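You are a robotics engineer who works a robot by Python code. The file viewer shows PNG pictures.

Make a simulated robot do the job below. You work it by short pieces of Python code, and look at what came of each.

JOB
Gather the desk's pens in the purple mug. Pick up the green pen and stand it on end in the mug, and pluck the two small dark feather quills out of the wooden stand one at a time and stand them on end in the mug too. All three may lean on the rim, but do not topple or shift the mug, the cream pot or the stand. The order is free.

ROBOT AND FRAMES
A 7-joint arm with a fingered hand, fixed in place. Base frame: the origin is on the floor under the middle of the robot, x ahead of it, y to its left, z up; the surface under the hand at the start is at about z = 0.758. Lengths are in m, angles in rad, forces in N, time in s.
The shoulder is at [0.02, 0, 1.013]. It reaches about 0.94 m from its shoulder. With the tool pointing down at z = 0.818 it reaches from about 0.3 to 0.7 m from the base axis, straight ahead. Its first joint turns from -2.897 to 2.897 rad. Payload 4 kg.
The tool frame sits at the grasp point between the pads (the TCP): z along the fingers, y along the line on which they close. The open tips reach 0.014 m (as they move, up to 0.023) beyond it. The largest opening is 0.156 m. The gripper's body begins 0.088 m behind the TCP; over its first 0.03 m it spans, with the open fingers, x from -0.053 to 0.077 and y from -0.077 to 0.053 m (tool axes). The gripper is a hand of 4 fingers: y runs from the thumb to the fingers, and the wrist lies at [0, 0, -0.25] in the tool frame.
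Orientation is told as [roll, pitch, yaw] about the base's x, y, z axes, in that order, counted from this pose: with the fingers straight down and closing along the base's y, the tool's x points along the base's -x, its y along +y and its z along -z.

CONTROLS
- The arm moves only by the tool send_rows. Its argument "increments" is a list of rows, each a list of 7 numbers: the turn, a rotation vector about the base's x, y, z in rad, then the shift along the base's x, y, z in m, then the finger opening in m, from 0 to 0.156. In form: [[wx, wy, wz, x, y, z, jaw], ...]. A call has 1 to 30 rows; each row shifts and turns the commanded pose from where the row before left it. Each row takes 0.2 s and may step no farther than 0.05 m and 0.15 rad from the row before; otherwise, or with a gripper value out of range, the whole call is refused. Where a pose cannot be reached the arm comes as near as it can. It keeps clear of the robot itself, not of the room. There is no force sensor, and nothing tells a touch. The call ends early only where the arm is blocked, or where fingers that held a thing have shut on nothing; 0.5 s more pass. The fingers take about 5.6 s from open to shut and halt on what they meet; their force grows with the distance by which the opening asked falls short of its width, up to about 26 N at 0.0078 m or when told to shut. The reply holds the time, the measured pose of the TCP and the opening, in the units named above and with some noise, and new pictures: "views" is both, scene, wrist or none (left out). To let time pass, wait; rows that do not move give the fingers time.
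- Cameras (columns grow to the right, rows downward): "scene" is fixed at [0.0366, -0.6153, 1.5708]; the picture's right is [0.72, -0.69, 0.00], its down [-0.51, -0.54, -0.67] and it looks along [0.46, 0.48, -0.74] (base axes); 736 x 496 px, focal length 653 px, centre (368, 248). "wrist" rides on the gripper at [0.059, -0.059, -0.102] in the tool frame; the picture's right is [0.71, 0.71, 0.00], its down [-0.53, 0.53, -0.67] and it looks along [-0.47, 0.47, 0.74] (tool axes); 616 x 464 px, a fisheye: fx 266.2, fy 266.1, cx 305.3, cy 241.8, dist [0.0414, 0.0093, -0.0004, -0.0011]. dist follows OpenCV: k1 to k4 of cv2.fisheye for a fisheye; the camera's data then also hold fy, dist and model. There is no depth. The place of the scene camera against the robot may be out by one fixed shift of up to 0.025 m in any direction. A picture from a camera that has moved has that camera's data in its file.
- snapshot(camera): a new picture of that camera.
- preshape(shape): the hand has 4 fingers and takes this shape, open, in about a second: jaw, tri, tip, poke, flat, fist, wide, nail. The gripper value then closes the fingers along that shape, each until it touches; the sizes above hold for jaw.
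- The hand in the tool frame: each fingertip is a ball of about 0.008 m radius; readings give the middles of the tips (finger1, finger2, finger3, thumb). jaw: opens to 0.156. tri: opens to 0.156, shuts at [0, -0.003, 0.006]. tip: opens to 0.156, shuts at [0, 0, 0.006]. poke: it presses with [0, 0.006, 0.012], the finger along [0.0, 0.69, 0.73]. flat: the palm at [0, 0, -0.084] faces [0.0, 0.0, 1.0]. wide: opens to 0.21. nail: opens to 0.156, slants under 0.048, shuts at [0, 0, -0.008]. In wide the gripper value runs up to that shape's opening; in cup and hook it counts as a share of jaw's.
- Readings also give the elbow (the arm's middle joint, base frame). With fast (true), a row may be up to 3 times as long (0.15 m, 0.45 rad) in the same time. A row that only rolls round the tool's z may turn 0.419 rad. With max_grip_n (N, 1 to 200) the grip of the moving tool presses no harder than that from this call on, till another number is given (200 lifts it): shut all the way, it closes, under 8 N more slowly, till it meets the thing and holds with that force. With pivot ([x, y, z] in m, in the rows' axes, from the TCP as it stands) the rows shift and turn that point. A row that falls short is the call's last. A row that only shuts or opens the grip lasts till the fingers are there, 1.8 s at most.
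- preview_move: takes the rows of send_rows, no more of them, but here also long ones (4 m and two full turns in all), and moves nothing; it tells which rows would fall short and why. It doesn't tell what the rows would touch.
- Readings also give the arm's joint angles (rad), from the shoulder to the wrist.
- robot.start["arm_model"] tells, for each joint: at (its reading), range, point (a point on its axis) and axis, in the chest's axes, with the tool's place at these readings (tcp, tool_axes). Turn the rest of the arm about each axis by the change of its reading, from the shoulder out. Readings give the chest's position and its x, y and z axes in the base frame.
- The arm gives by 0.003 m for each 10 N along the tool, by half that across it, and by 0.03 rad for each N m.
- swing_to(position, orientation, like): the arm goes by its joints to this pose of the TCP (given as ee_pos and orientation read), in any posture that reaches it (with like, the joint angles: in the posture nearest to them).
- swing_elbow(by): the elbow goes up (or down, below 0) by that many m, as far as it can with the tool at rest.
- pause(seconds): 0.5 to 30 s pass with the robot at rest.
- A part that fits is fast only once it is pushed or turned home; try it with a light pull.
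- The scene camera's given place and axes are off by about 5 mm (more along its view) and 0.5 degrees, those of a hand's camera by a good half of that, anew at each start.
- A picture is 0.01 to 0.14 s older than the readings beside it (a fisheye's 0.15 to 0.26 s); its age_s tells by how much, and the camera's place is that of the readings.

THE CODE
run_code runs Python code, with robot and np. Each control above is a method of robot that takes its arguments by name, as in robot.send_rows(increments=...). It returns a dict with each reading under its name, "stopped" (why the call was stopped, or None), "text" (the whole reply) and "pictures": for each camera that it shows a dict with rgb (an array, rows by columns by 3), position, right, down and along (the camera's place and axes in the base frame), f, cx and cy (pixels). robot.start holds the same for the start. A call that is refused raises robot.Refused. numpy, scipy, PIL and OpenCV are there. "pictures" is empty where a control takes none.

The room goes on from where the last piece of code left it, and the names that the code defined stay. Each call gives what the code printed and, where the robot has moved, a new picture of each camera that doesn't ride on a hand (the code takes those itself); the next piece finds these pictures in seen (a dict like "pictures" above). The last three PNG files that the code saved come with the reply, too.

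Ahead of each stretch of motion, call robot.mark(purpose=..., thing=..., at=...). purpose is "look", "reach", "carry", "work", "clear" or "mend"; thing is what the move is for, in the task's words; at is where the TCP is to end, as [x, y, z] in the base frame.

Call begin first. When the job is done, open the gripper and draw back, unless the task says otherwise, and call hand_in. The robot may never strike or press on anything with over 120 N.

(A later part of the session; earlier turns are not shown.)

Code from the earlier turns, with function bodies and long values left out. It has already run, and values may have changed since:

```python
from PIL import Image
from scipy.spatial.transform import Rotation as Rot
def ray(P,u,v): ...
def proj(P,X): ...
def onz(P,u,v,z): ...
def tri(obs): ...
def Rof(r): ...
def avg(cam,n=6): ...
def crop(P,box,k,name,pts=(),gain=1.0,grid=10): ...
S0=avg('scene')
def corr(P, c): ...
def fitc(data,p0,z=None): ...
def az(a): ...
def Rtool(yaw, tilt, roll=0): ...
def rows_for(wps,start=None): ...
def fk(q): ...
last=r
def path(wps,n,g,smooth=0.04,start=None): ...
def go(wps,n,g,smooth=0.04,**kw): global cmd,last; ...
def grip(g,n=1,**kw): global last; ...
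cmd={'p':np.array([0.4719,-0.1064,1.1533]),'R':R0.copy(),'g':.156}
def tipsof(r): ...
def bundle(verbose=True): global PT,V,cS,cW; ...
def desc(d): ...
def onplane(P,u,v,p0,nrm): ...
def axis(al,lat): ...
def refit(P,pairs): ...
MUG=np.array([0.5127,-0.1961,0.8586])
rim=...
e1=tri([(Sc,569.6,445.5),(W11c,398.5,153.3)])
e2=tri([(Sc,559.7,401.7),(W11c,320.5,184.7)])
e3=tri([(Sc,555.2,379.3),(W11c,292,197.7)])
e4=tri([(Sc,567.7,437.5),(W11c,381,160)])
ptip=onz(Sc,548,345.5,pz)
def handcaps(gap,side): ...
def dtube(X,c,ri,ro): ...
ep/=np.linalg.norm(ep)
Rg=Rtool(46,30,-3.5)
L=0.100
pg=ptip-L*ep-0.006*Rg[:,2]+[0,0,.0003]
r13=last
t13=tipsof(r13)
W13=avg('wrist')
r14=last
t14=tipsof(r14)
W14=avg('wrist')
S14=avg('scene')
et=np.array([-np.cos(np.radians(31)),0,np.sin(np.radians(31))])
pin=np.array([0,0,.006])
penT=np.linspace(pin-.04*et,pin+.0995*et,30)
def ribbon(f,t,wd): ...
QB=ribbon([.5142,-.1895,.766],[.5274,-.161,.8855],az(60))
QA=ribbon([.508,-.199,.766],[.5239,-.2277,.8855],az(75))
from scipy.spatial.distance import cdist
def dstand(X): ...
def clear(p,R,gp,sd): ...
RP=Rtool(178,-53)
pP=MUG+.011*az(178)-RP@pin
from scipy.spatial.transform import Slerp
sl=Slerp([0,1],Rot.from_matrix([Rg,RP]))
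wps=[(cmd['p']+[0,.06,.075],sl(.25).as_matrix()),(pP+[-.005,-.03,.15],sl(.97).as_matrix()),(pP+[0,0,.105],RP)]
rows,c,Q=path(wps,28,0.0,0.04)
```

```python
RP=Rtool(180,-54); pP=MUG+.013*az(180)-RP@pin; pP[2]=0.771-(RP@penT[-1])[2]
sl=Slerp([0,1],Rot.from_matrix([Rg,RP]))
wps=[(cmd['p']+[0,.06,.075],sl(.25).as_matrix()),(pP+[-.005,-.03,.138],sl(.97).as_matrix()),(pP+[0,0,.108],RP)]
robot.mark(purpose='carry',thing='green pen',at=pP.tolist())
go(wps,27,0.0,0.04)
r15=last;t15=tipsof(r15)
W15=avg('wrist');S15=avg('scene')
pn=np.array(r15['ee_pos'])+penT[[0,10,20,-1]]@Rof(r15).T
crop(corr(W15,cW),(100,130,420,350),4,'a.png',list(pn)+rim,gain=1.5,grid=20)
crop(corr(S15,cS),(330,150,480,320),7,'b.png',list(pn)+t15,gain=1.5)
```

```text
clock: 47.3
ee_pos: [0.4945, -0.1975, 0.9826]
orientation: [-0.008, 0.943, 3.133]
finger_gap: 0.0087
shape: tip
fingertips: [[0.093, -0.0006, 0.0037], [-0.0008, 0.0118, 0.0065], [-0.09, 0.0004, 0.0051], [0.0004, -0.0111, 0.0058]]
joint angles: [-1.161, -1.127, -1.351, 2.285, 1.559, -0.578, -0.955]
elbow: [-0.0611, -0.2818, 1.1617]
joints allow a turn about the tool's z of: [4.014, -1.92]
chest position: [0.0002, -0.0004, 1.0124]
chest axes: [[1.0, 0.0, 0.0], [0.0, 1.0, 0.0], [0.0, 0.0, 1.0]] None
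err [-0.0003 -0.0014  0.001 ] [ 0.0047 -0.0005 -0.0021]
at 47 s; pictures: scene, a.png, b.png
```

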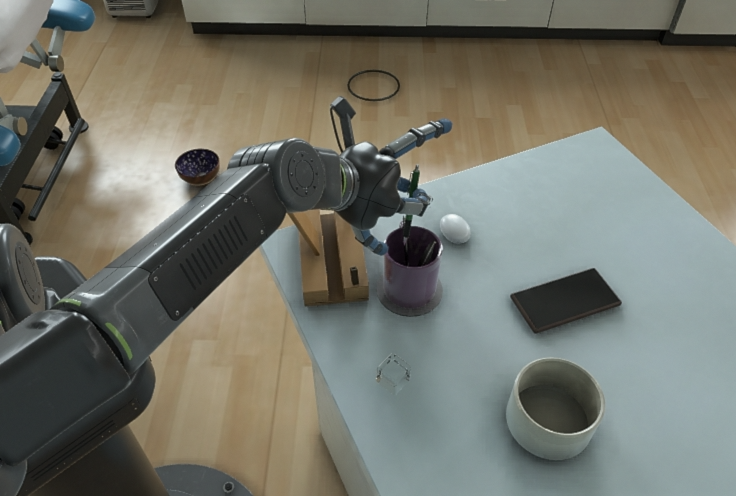

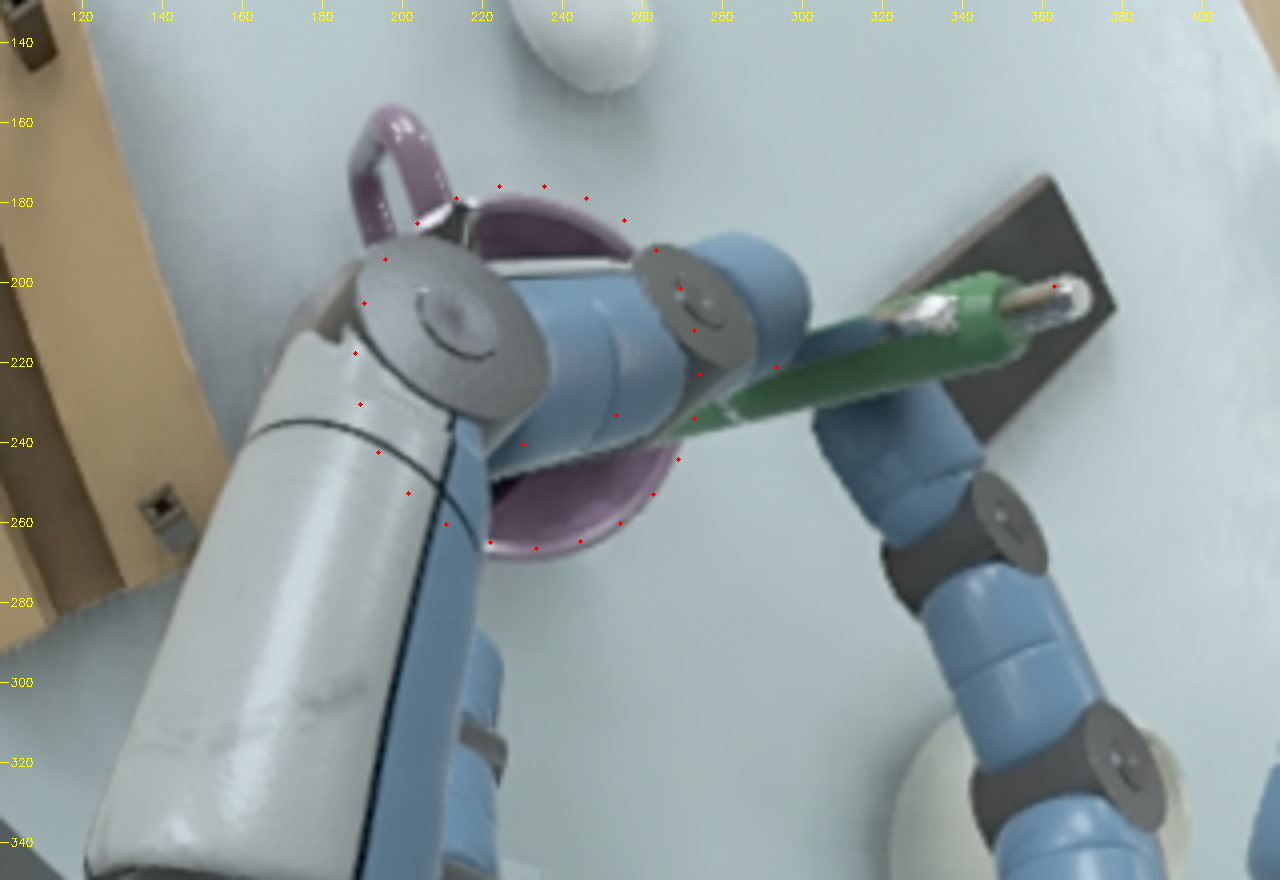

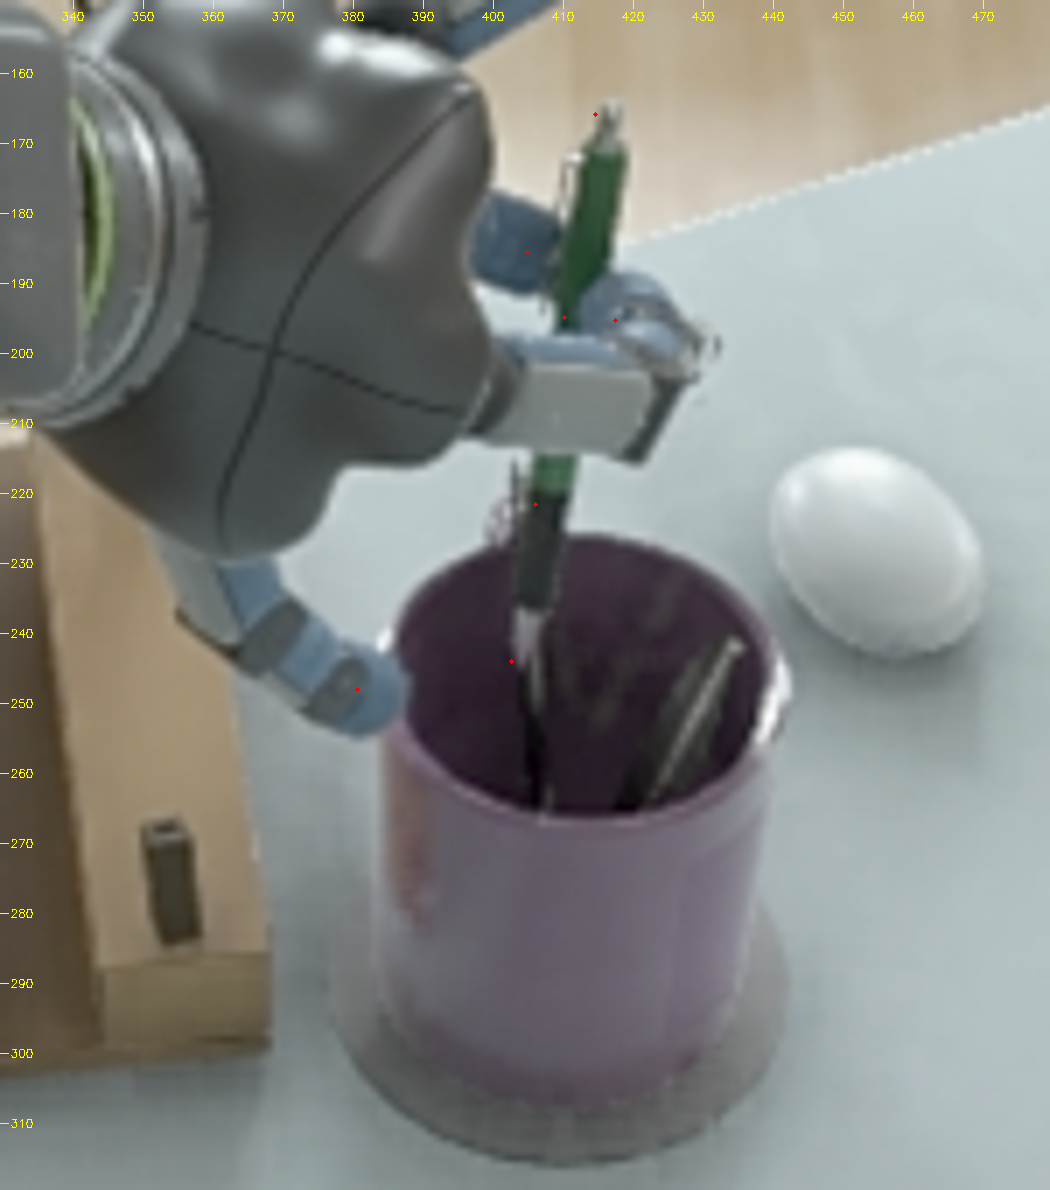

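```python
pP2=pP+[-.001,.001,-.002]
robot.mark(purpose='carry',thing='green pen',at=pP2.tolist())
go([(pP2,RP)],11,0.0)
r16=last;t16=tipsof(r16)
W16=avg('wrist');S16=avg('scene')
pn=np.array(r16['ee_pos'])+penT[[0,10,20,-1]]@Rof(r16).T;print(pn, (1000*clear(np.array(r16['ee_pos']),Rof(r16),.022,'out')).round())
crop(corr(W16,cW),(130,100,450,350),4,'a.png',list(pn)+rim,gain=1.5,grid=20)
crop(corr(S16,cS),(330,180,480,330),7,'b.png',list(pn)+t16+rim,gain=1.5)
```

```text
clock: 50.1
ee_pos: [0.4934, -0.1954, 0.8712]
orientation: [-0.01, 0.943, 3.131]
finger_gap: 0.0087
shape: tip
fingertips: [[0.093, -0.0006, 0.0037], [-0.0008, 0.0118, 0.0065], [-0.09, 0.0004, 0.0051], [0.0004, -0.0111, 0.0058]]
joint angles: [-1.246, -1.196, -1.665, 2.36, 0.984, -0.471, -0.576]
elbow: [-0.0411, -0.3, 1.131]
joints allow a turn about the tool's z of: [3.84, -4.887]
chest position: [0.0002, -0.0004, 1.0124]
chest axes: [[1.0, 0.0, 0.0], [0.0, 1.0, 0.0], [0.0, 0.0, 1.0]] None
err [-0.0004 -0.0003 -0.0004] [ 0.0059 -0.0006 -0.0025]
[[ 0.5017 -0.1956  0.9075]
 [ 0.4976 -0.1953  0.8596]
 [ 0.4934 -0.1951  0.8117]
 [ 0.4896 -0.1948  0.7686]] [ 5. 44. 33. 16. 14.  9. 14.]
at 50 s; pictures: scene, a.png, b.png
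```

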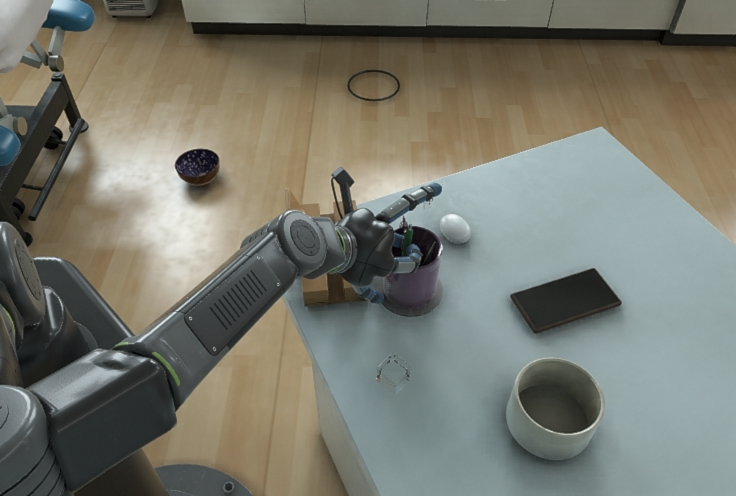

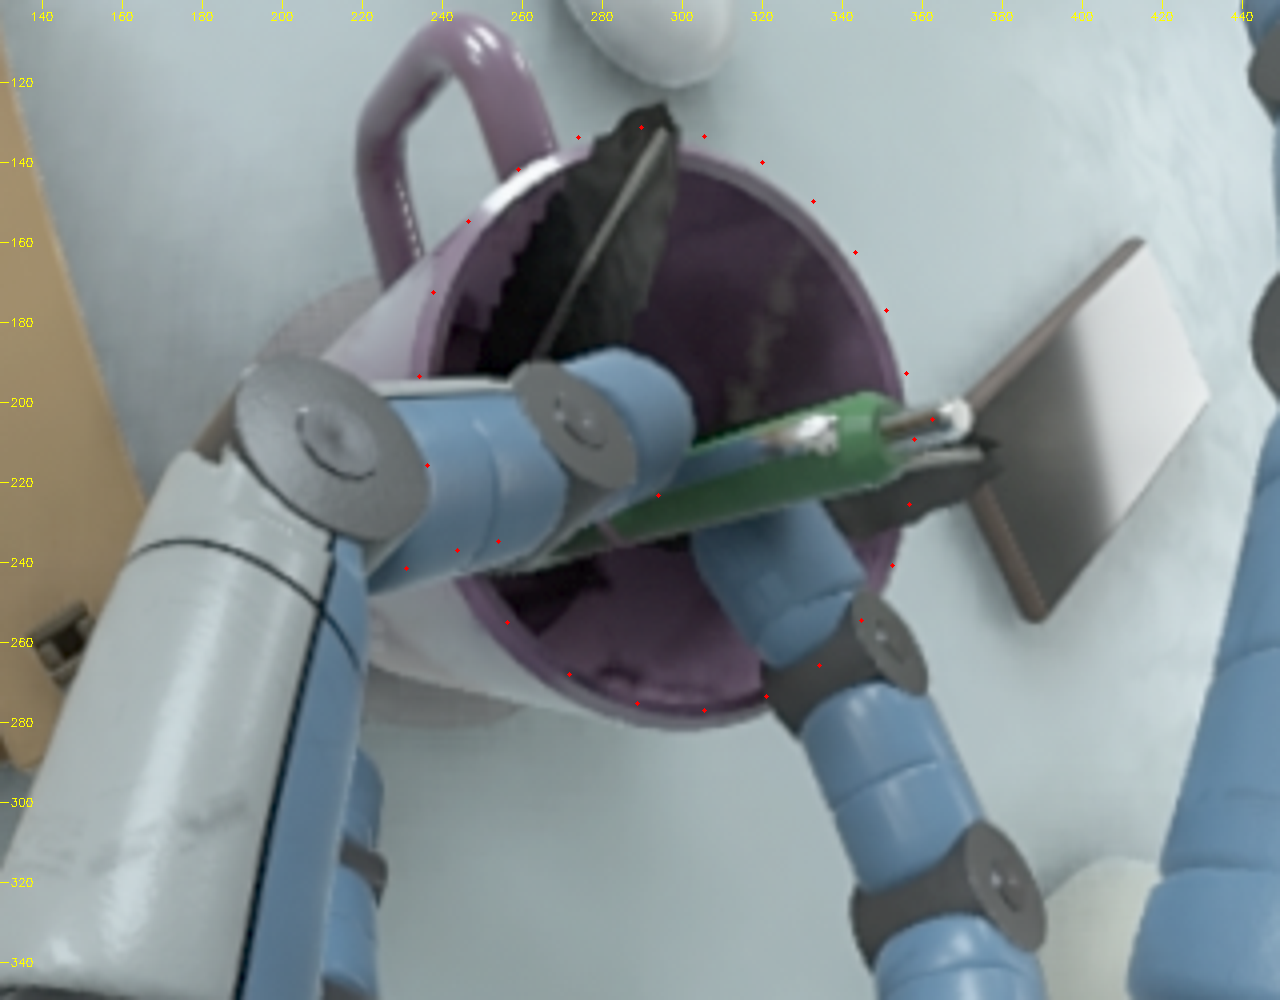

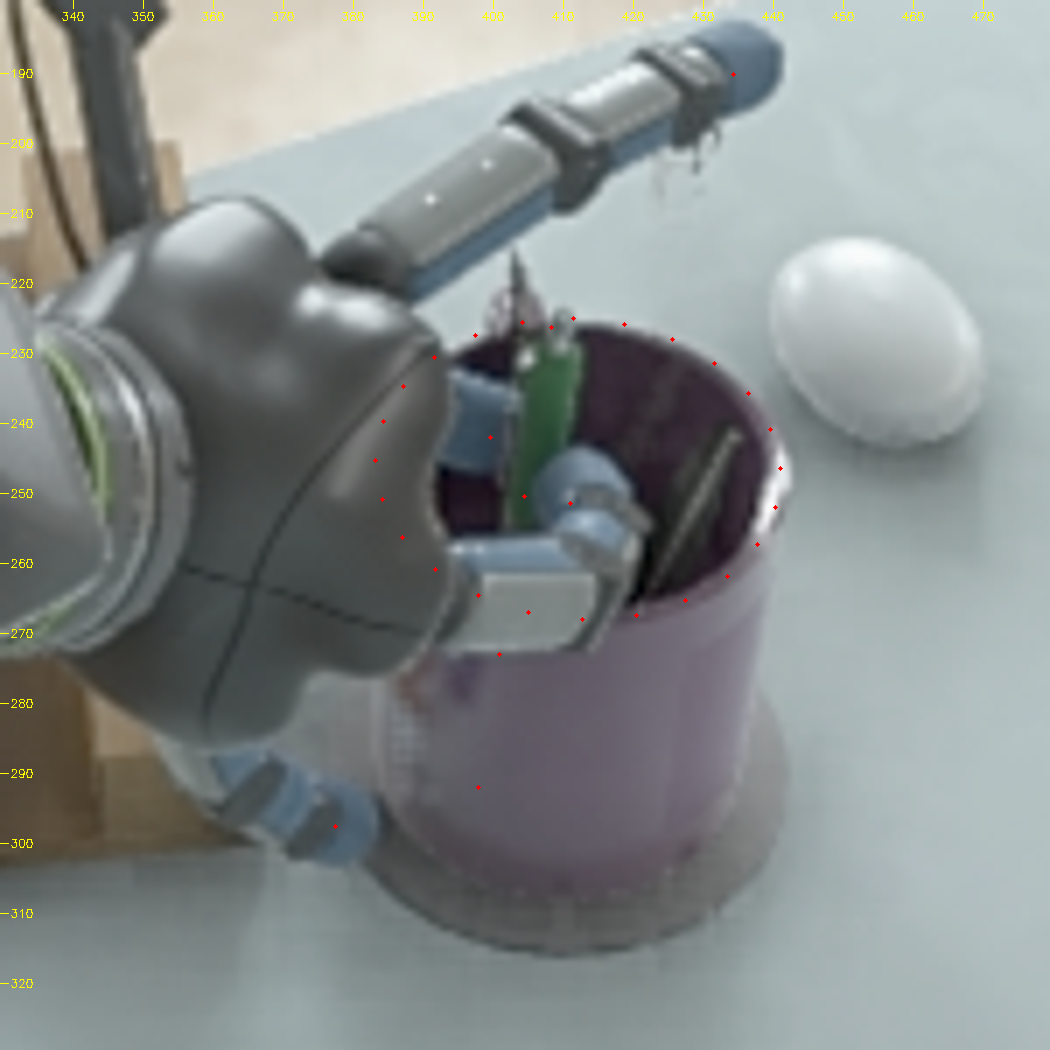

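```python
pE=pP2+[-0.02,0,0.2]
robot.mark(purpose='clear',thing='green pen',at=pE.tolist())
grip(0.022)
W17=avg('wrist',3);S17=avg('scene',3)
crop(corr(W17,cW),(130,80,450,330),4,'a.png',gain=1.5,grid=20)
crop(corr(S17,cS),(330,180,480,330),7,'b.png',gain=1.5)
```

```text
clock: 51.8
ee_pos: [0.4935, -0.1955, 0.8712]
orientation: [-0.01, 0.943, 3.131]
finger_gap: 0.0231
shape: tip
fingertips: [[0.1143, -0.0007, -0.0116], [0.0005, 0.0201, 0.0065], [-0.1115, 0.0001, -0.0088], [0.0001, -0.0193, 0.0065]]
joint angles: [-1.248, -1.196, -1.667, 2.358, 0.986, -0.469, -0.578]
elbow: [-0.0411, -0.3, 1.131]
joints allow a turn about the tool's z of: [3.84, -4.887]
chest position: [0.0002, -0.0004, 1.0124]
chest axes: [[1.0, 0.0, 0.0], [0.0, 1.0, 0.0], [0.0, 0.0, 1.0]] None
at 52 s; pictures: scene, a.png, b.png
```

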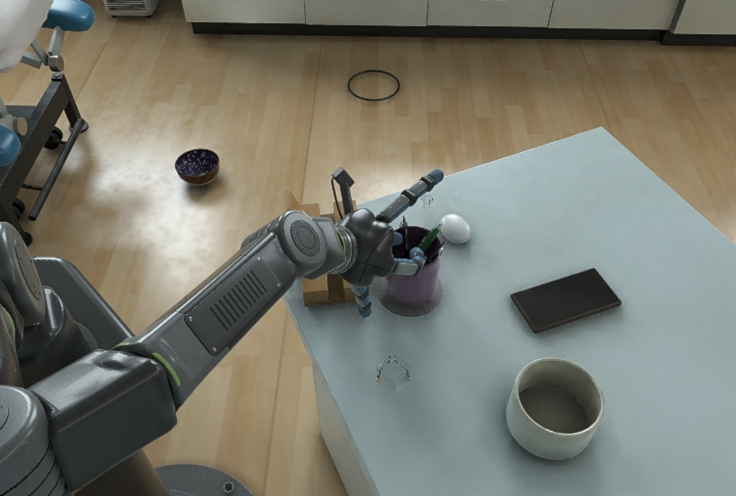

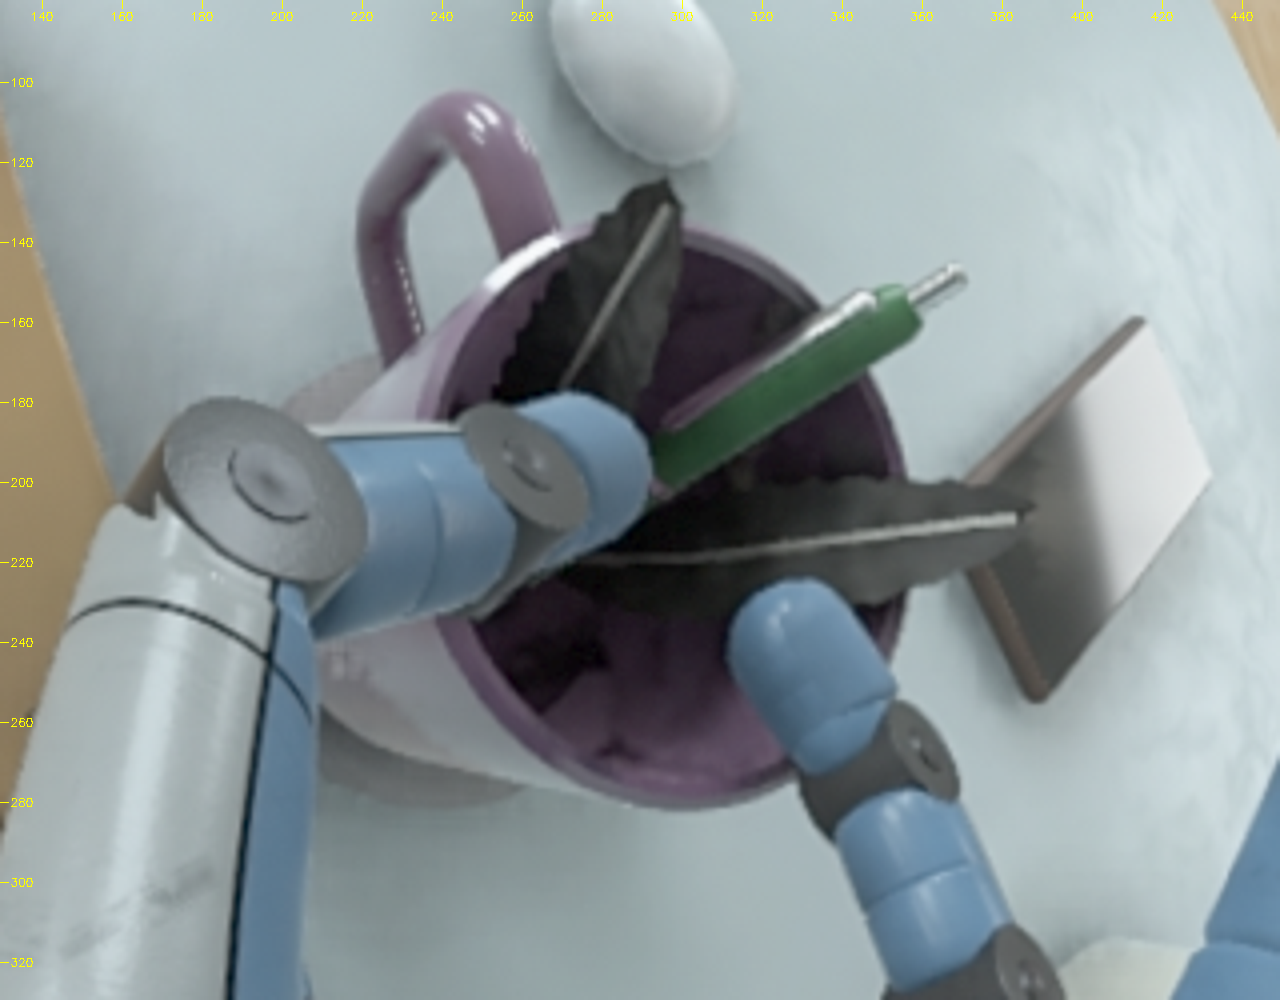

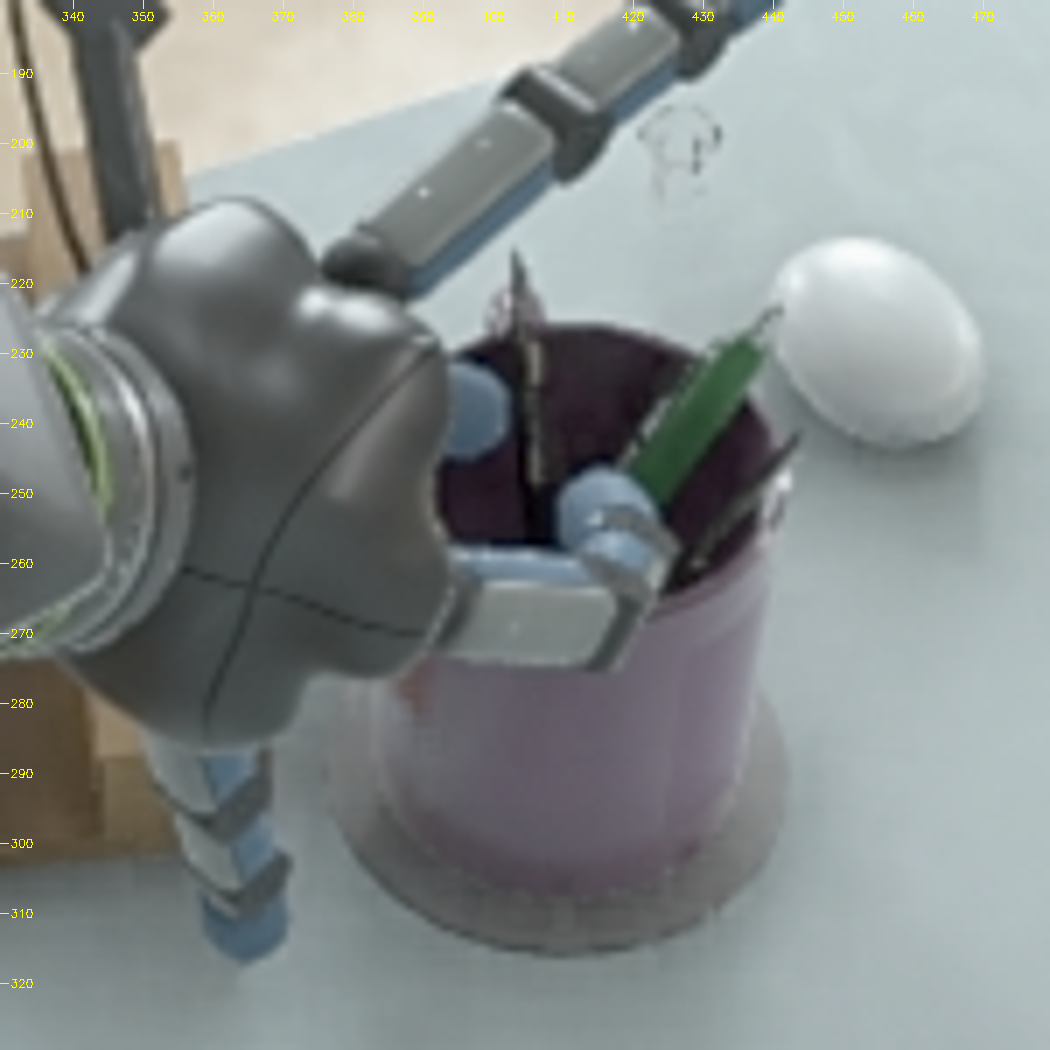

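```python
robot.mark(purpose='clear',thing='green pen',at=pE.tolist())
go([(pE,RP)],14,[0.022]*3+[0.085]*11)
W18=avg('wrist');S18=avg('scene')
crop(corr(W18,cW),(120,170,300,320),7,'a.png',gain=2.0)
crop(corr(S18,cS),(360,195,480,325),8,'b.png',rim,gain=1.7)
d=np.abs(S18['rgb'].astype(int)-S0['rgb']).max(2); Image.fromarray(np.clip(d*4,0,255).astype(np.uint8)).crop((250,120,660,480)).resize((1230,1080)).save('c.png')
print('pen top',tri([(corr(S17,cS),441,224),(corr(W17,cW),369,147.5)]),'A top',tri([(corr(S17,cS),444,241.3),(corr(W17,cW),387,207)]))
```

```text
clock: 55.2
ee_pos: [0.4751, -0.1955, 1.0709]
orientation: [-0.01, 0.943, 3.131]
finger_gap: 0.0848
shape: tip
fingertips: [[0.1143, -0.0007, -0.0116], [0.0001, 0.0502, 0.006], [-0.1115, 0.0001, -0.0088], [0.0002, -0.0516, 0.006]]
joint angles: [-1.033, -1.025, -1.114, 2.206, 1.969, -0.658, -1.19]
elbow: [-0.089, -0.2503, 1.1961]
joints allow a turn about the tool's z of: [4.887, -1.92]
chest position: [0.0002, -0.0004, 1.0124]
chest axes: [[1.0, 0.0, 0.0], [0.0, 1.0, 0.0], [0.0, 0.0, 1.0]] None
err [ 0.0013 -0.0004 -0.0007] [ 0.0059 -0.0006 -0.0025]
pen top (array([ 0.56  , -0.2074,  0.8785]), [np.float64(0.0004462441003548782), np.float64(0.0004462441003549699)]) A top (array([ 0.5347, -0.235 ,  0.8815]), [np.float64(0.0010344236127989566), np.float64(0.0010344236127989585)])
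at 55 s; pictures: scene, a.png, b.png, c.png
```

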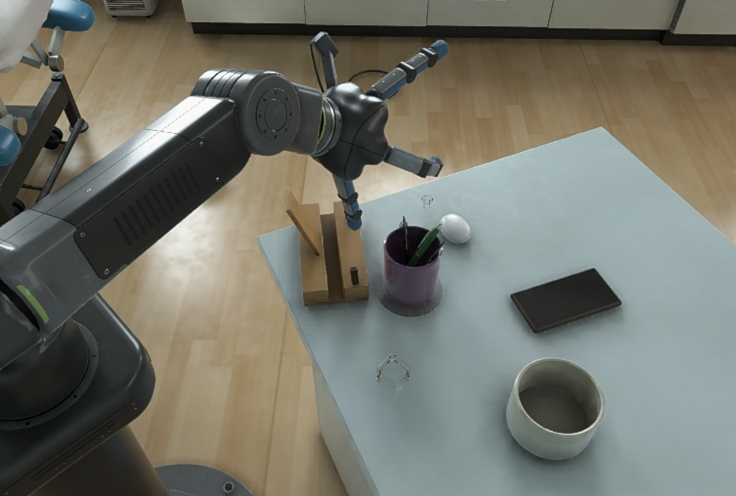

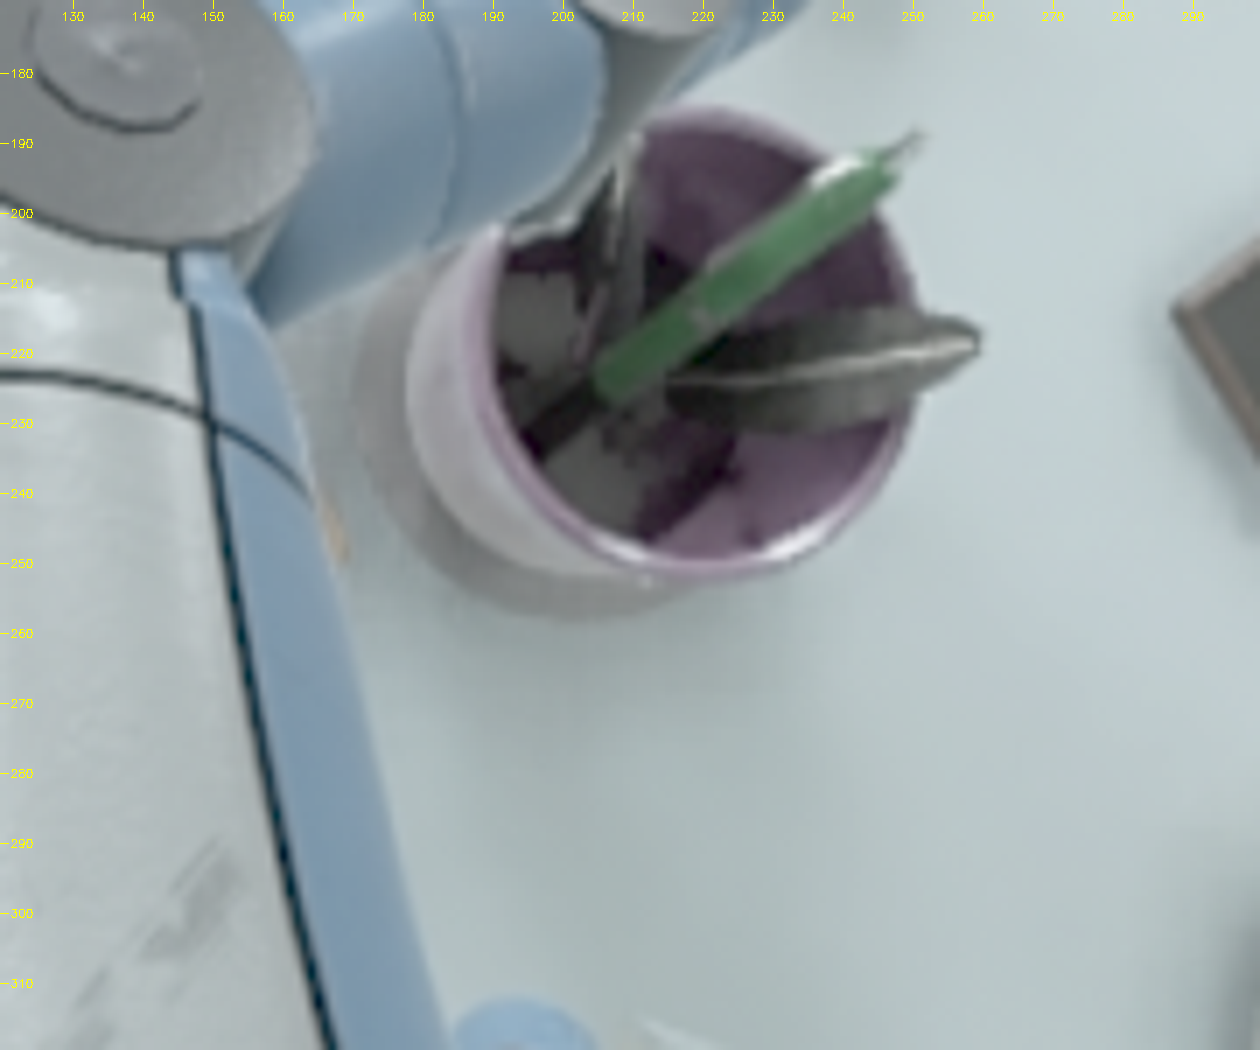

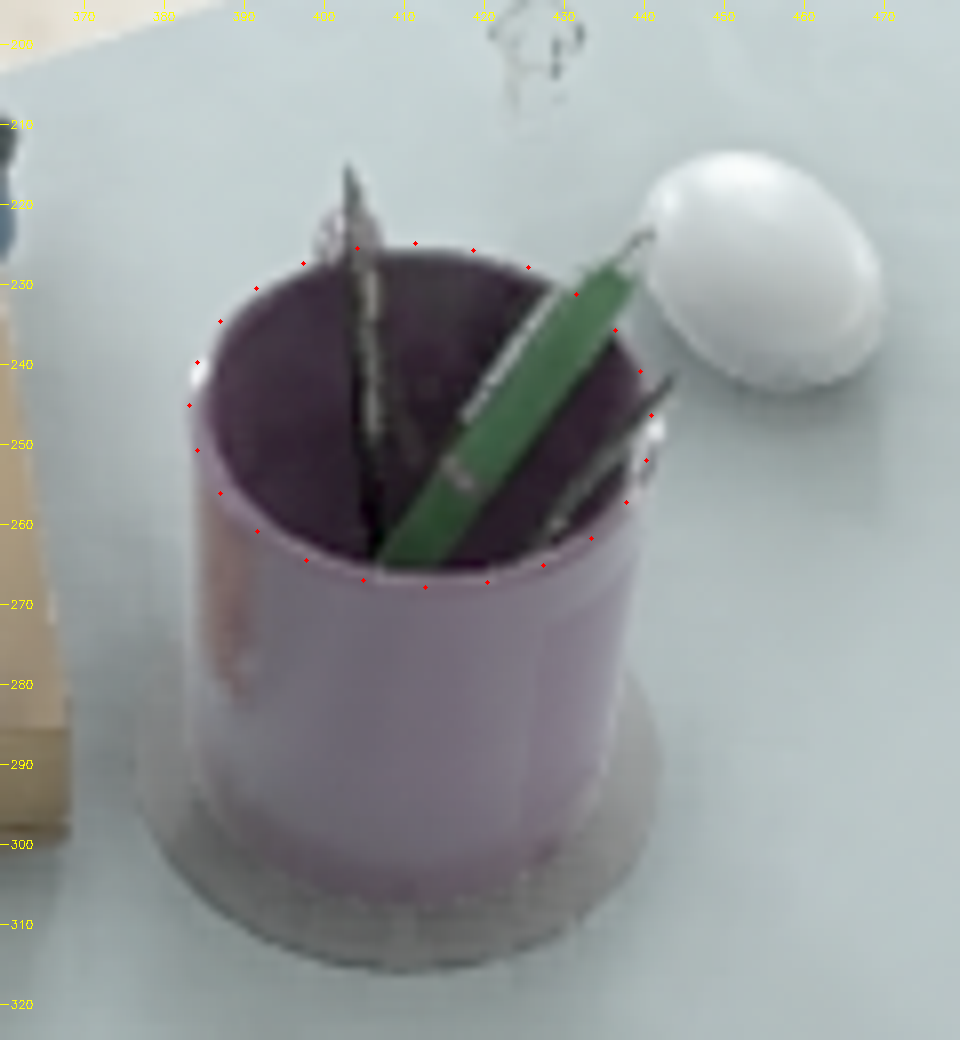

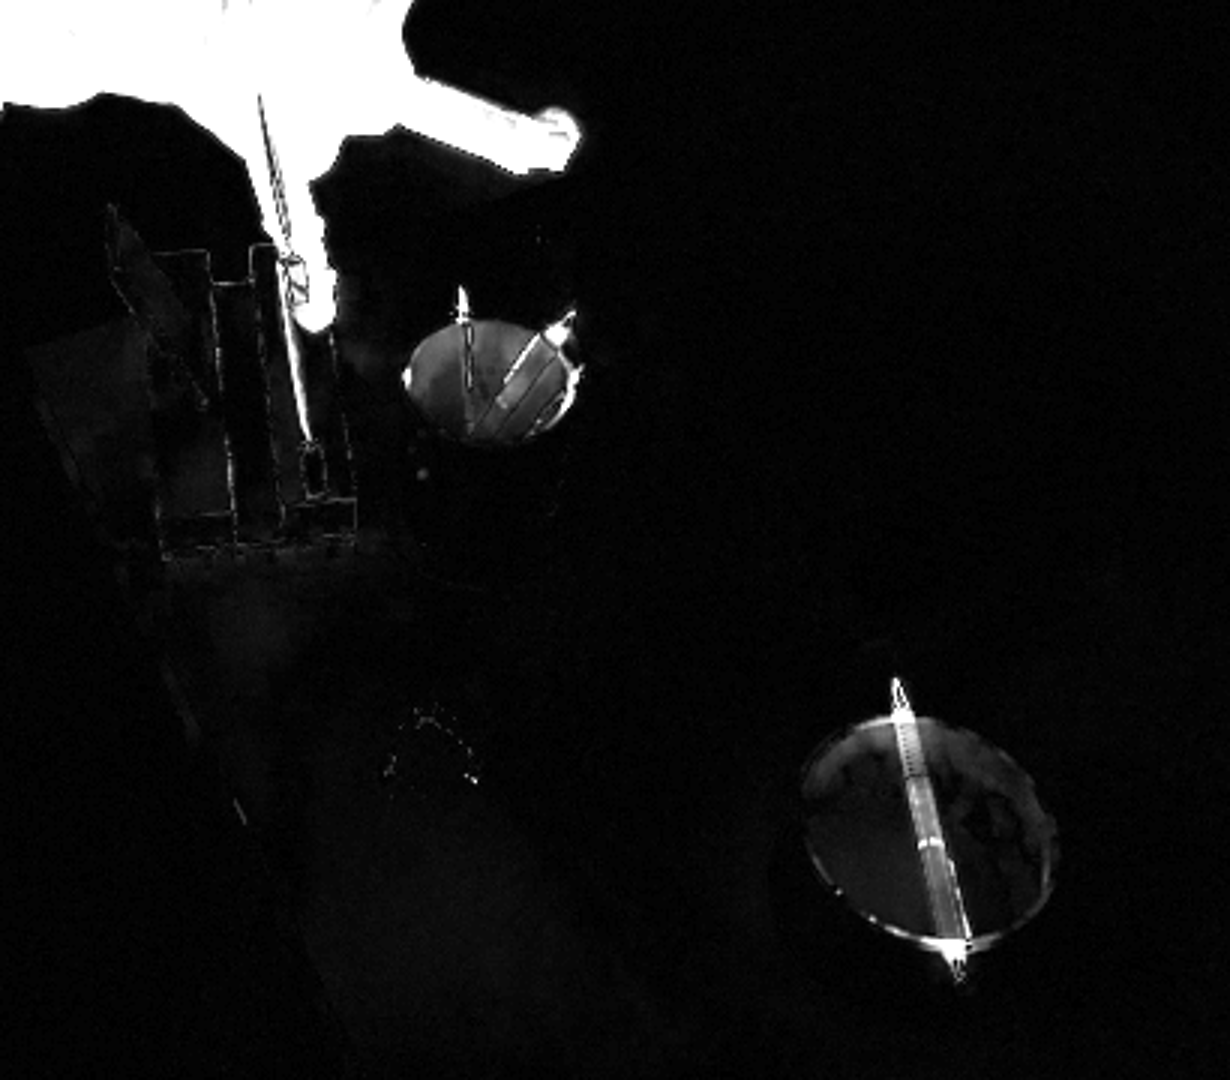

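Request:
hand_in()

```text
Handed in.
```

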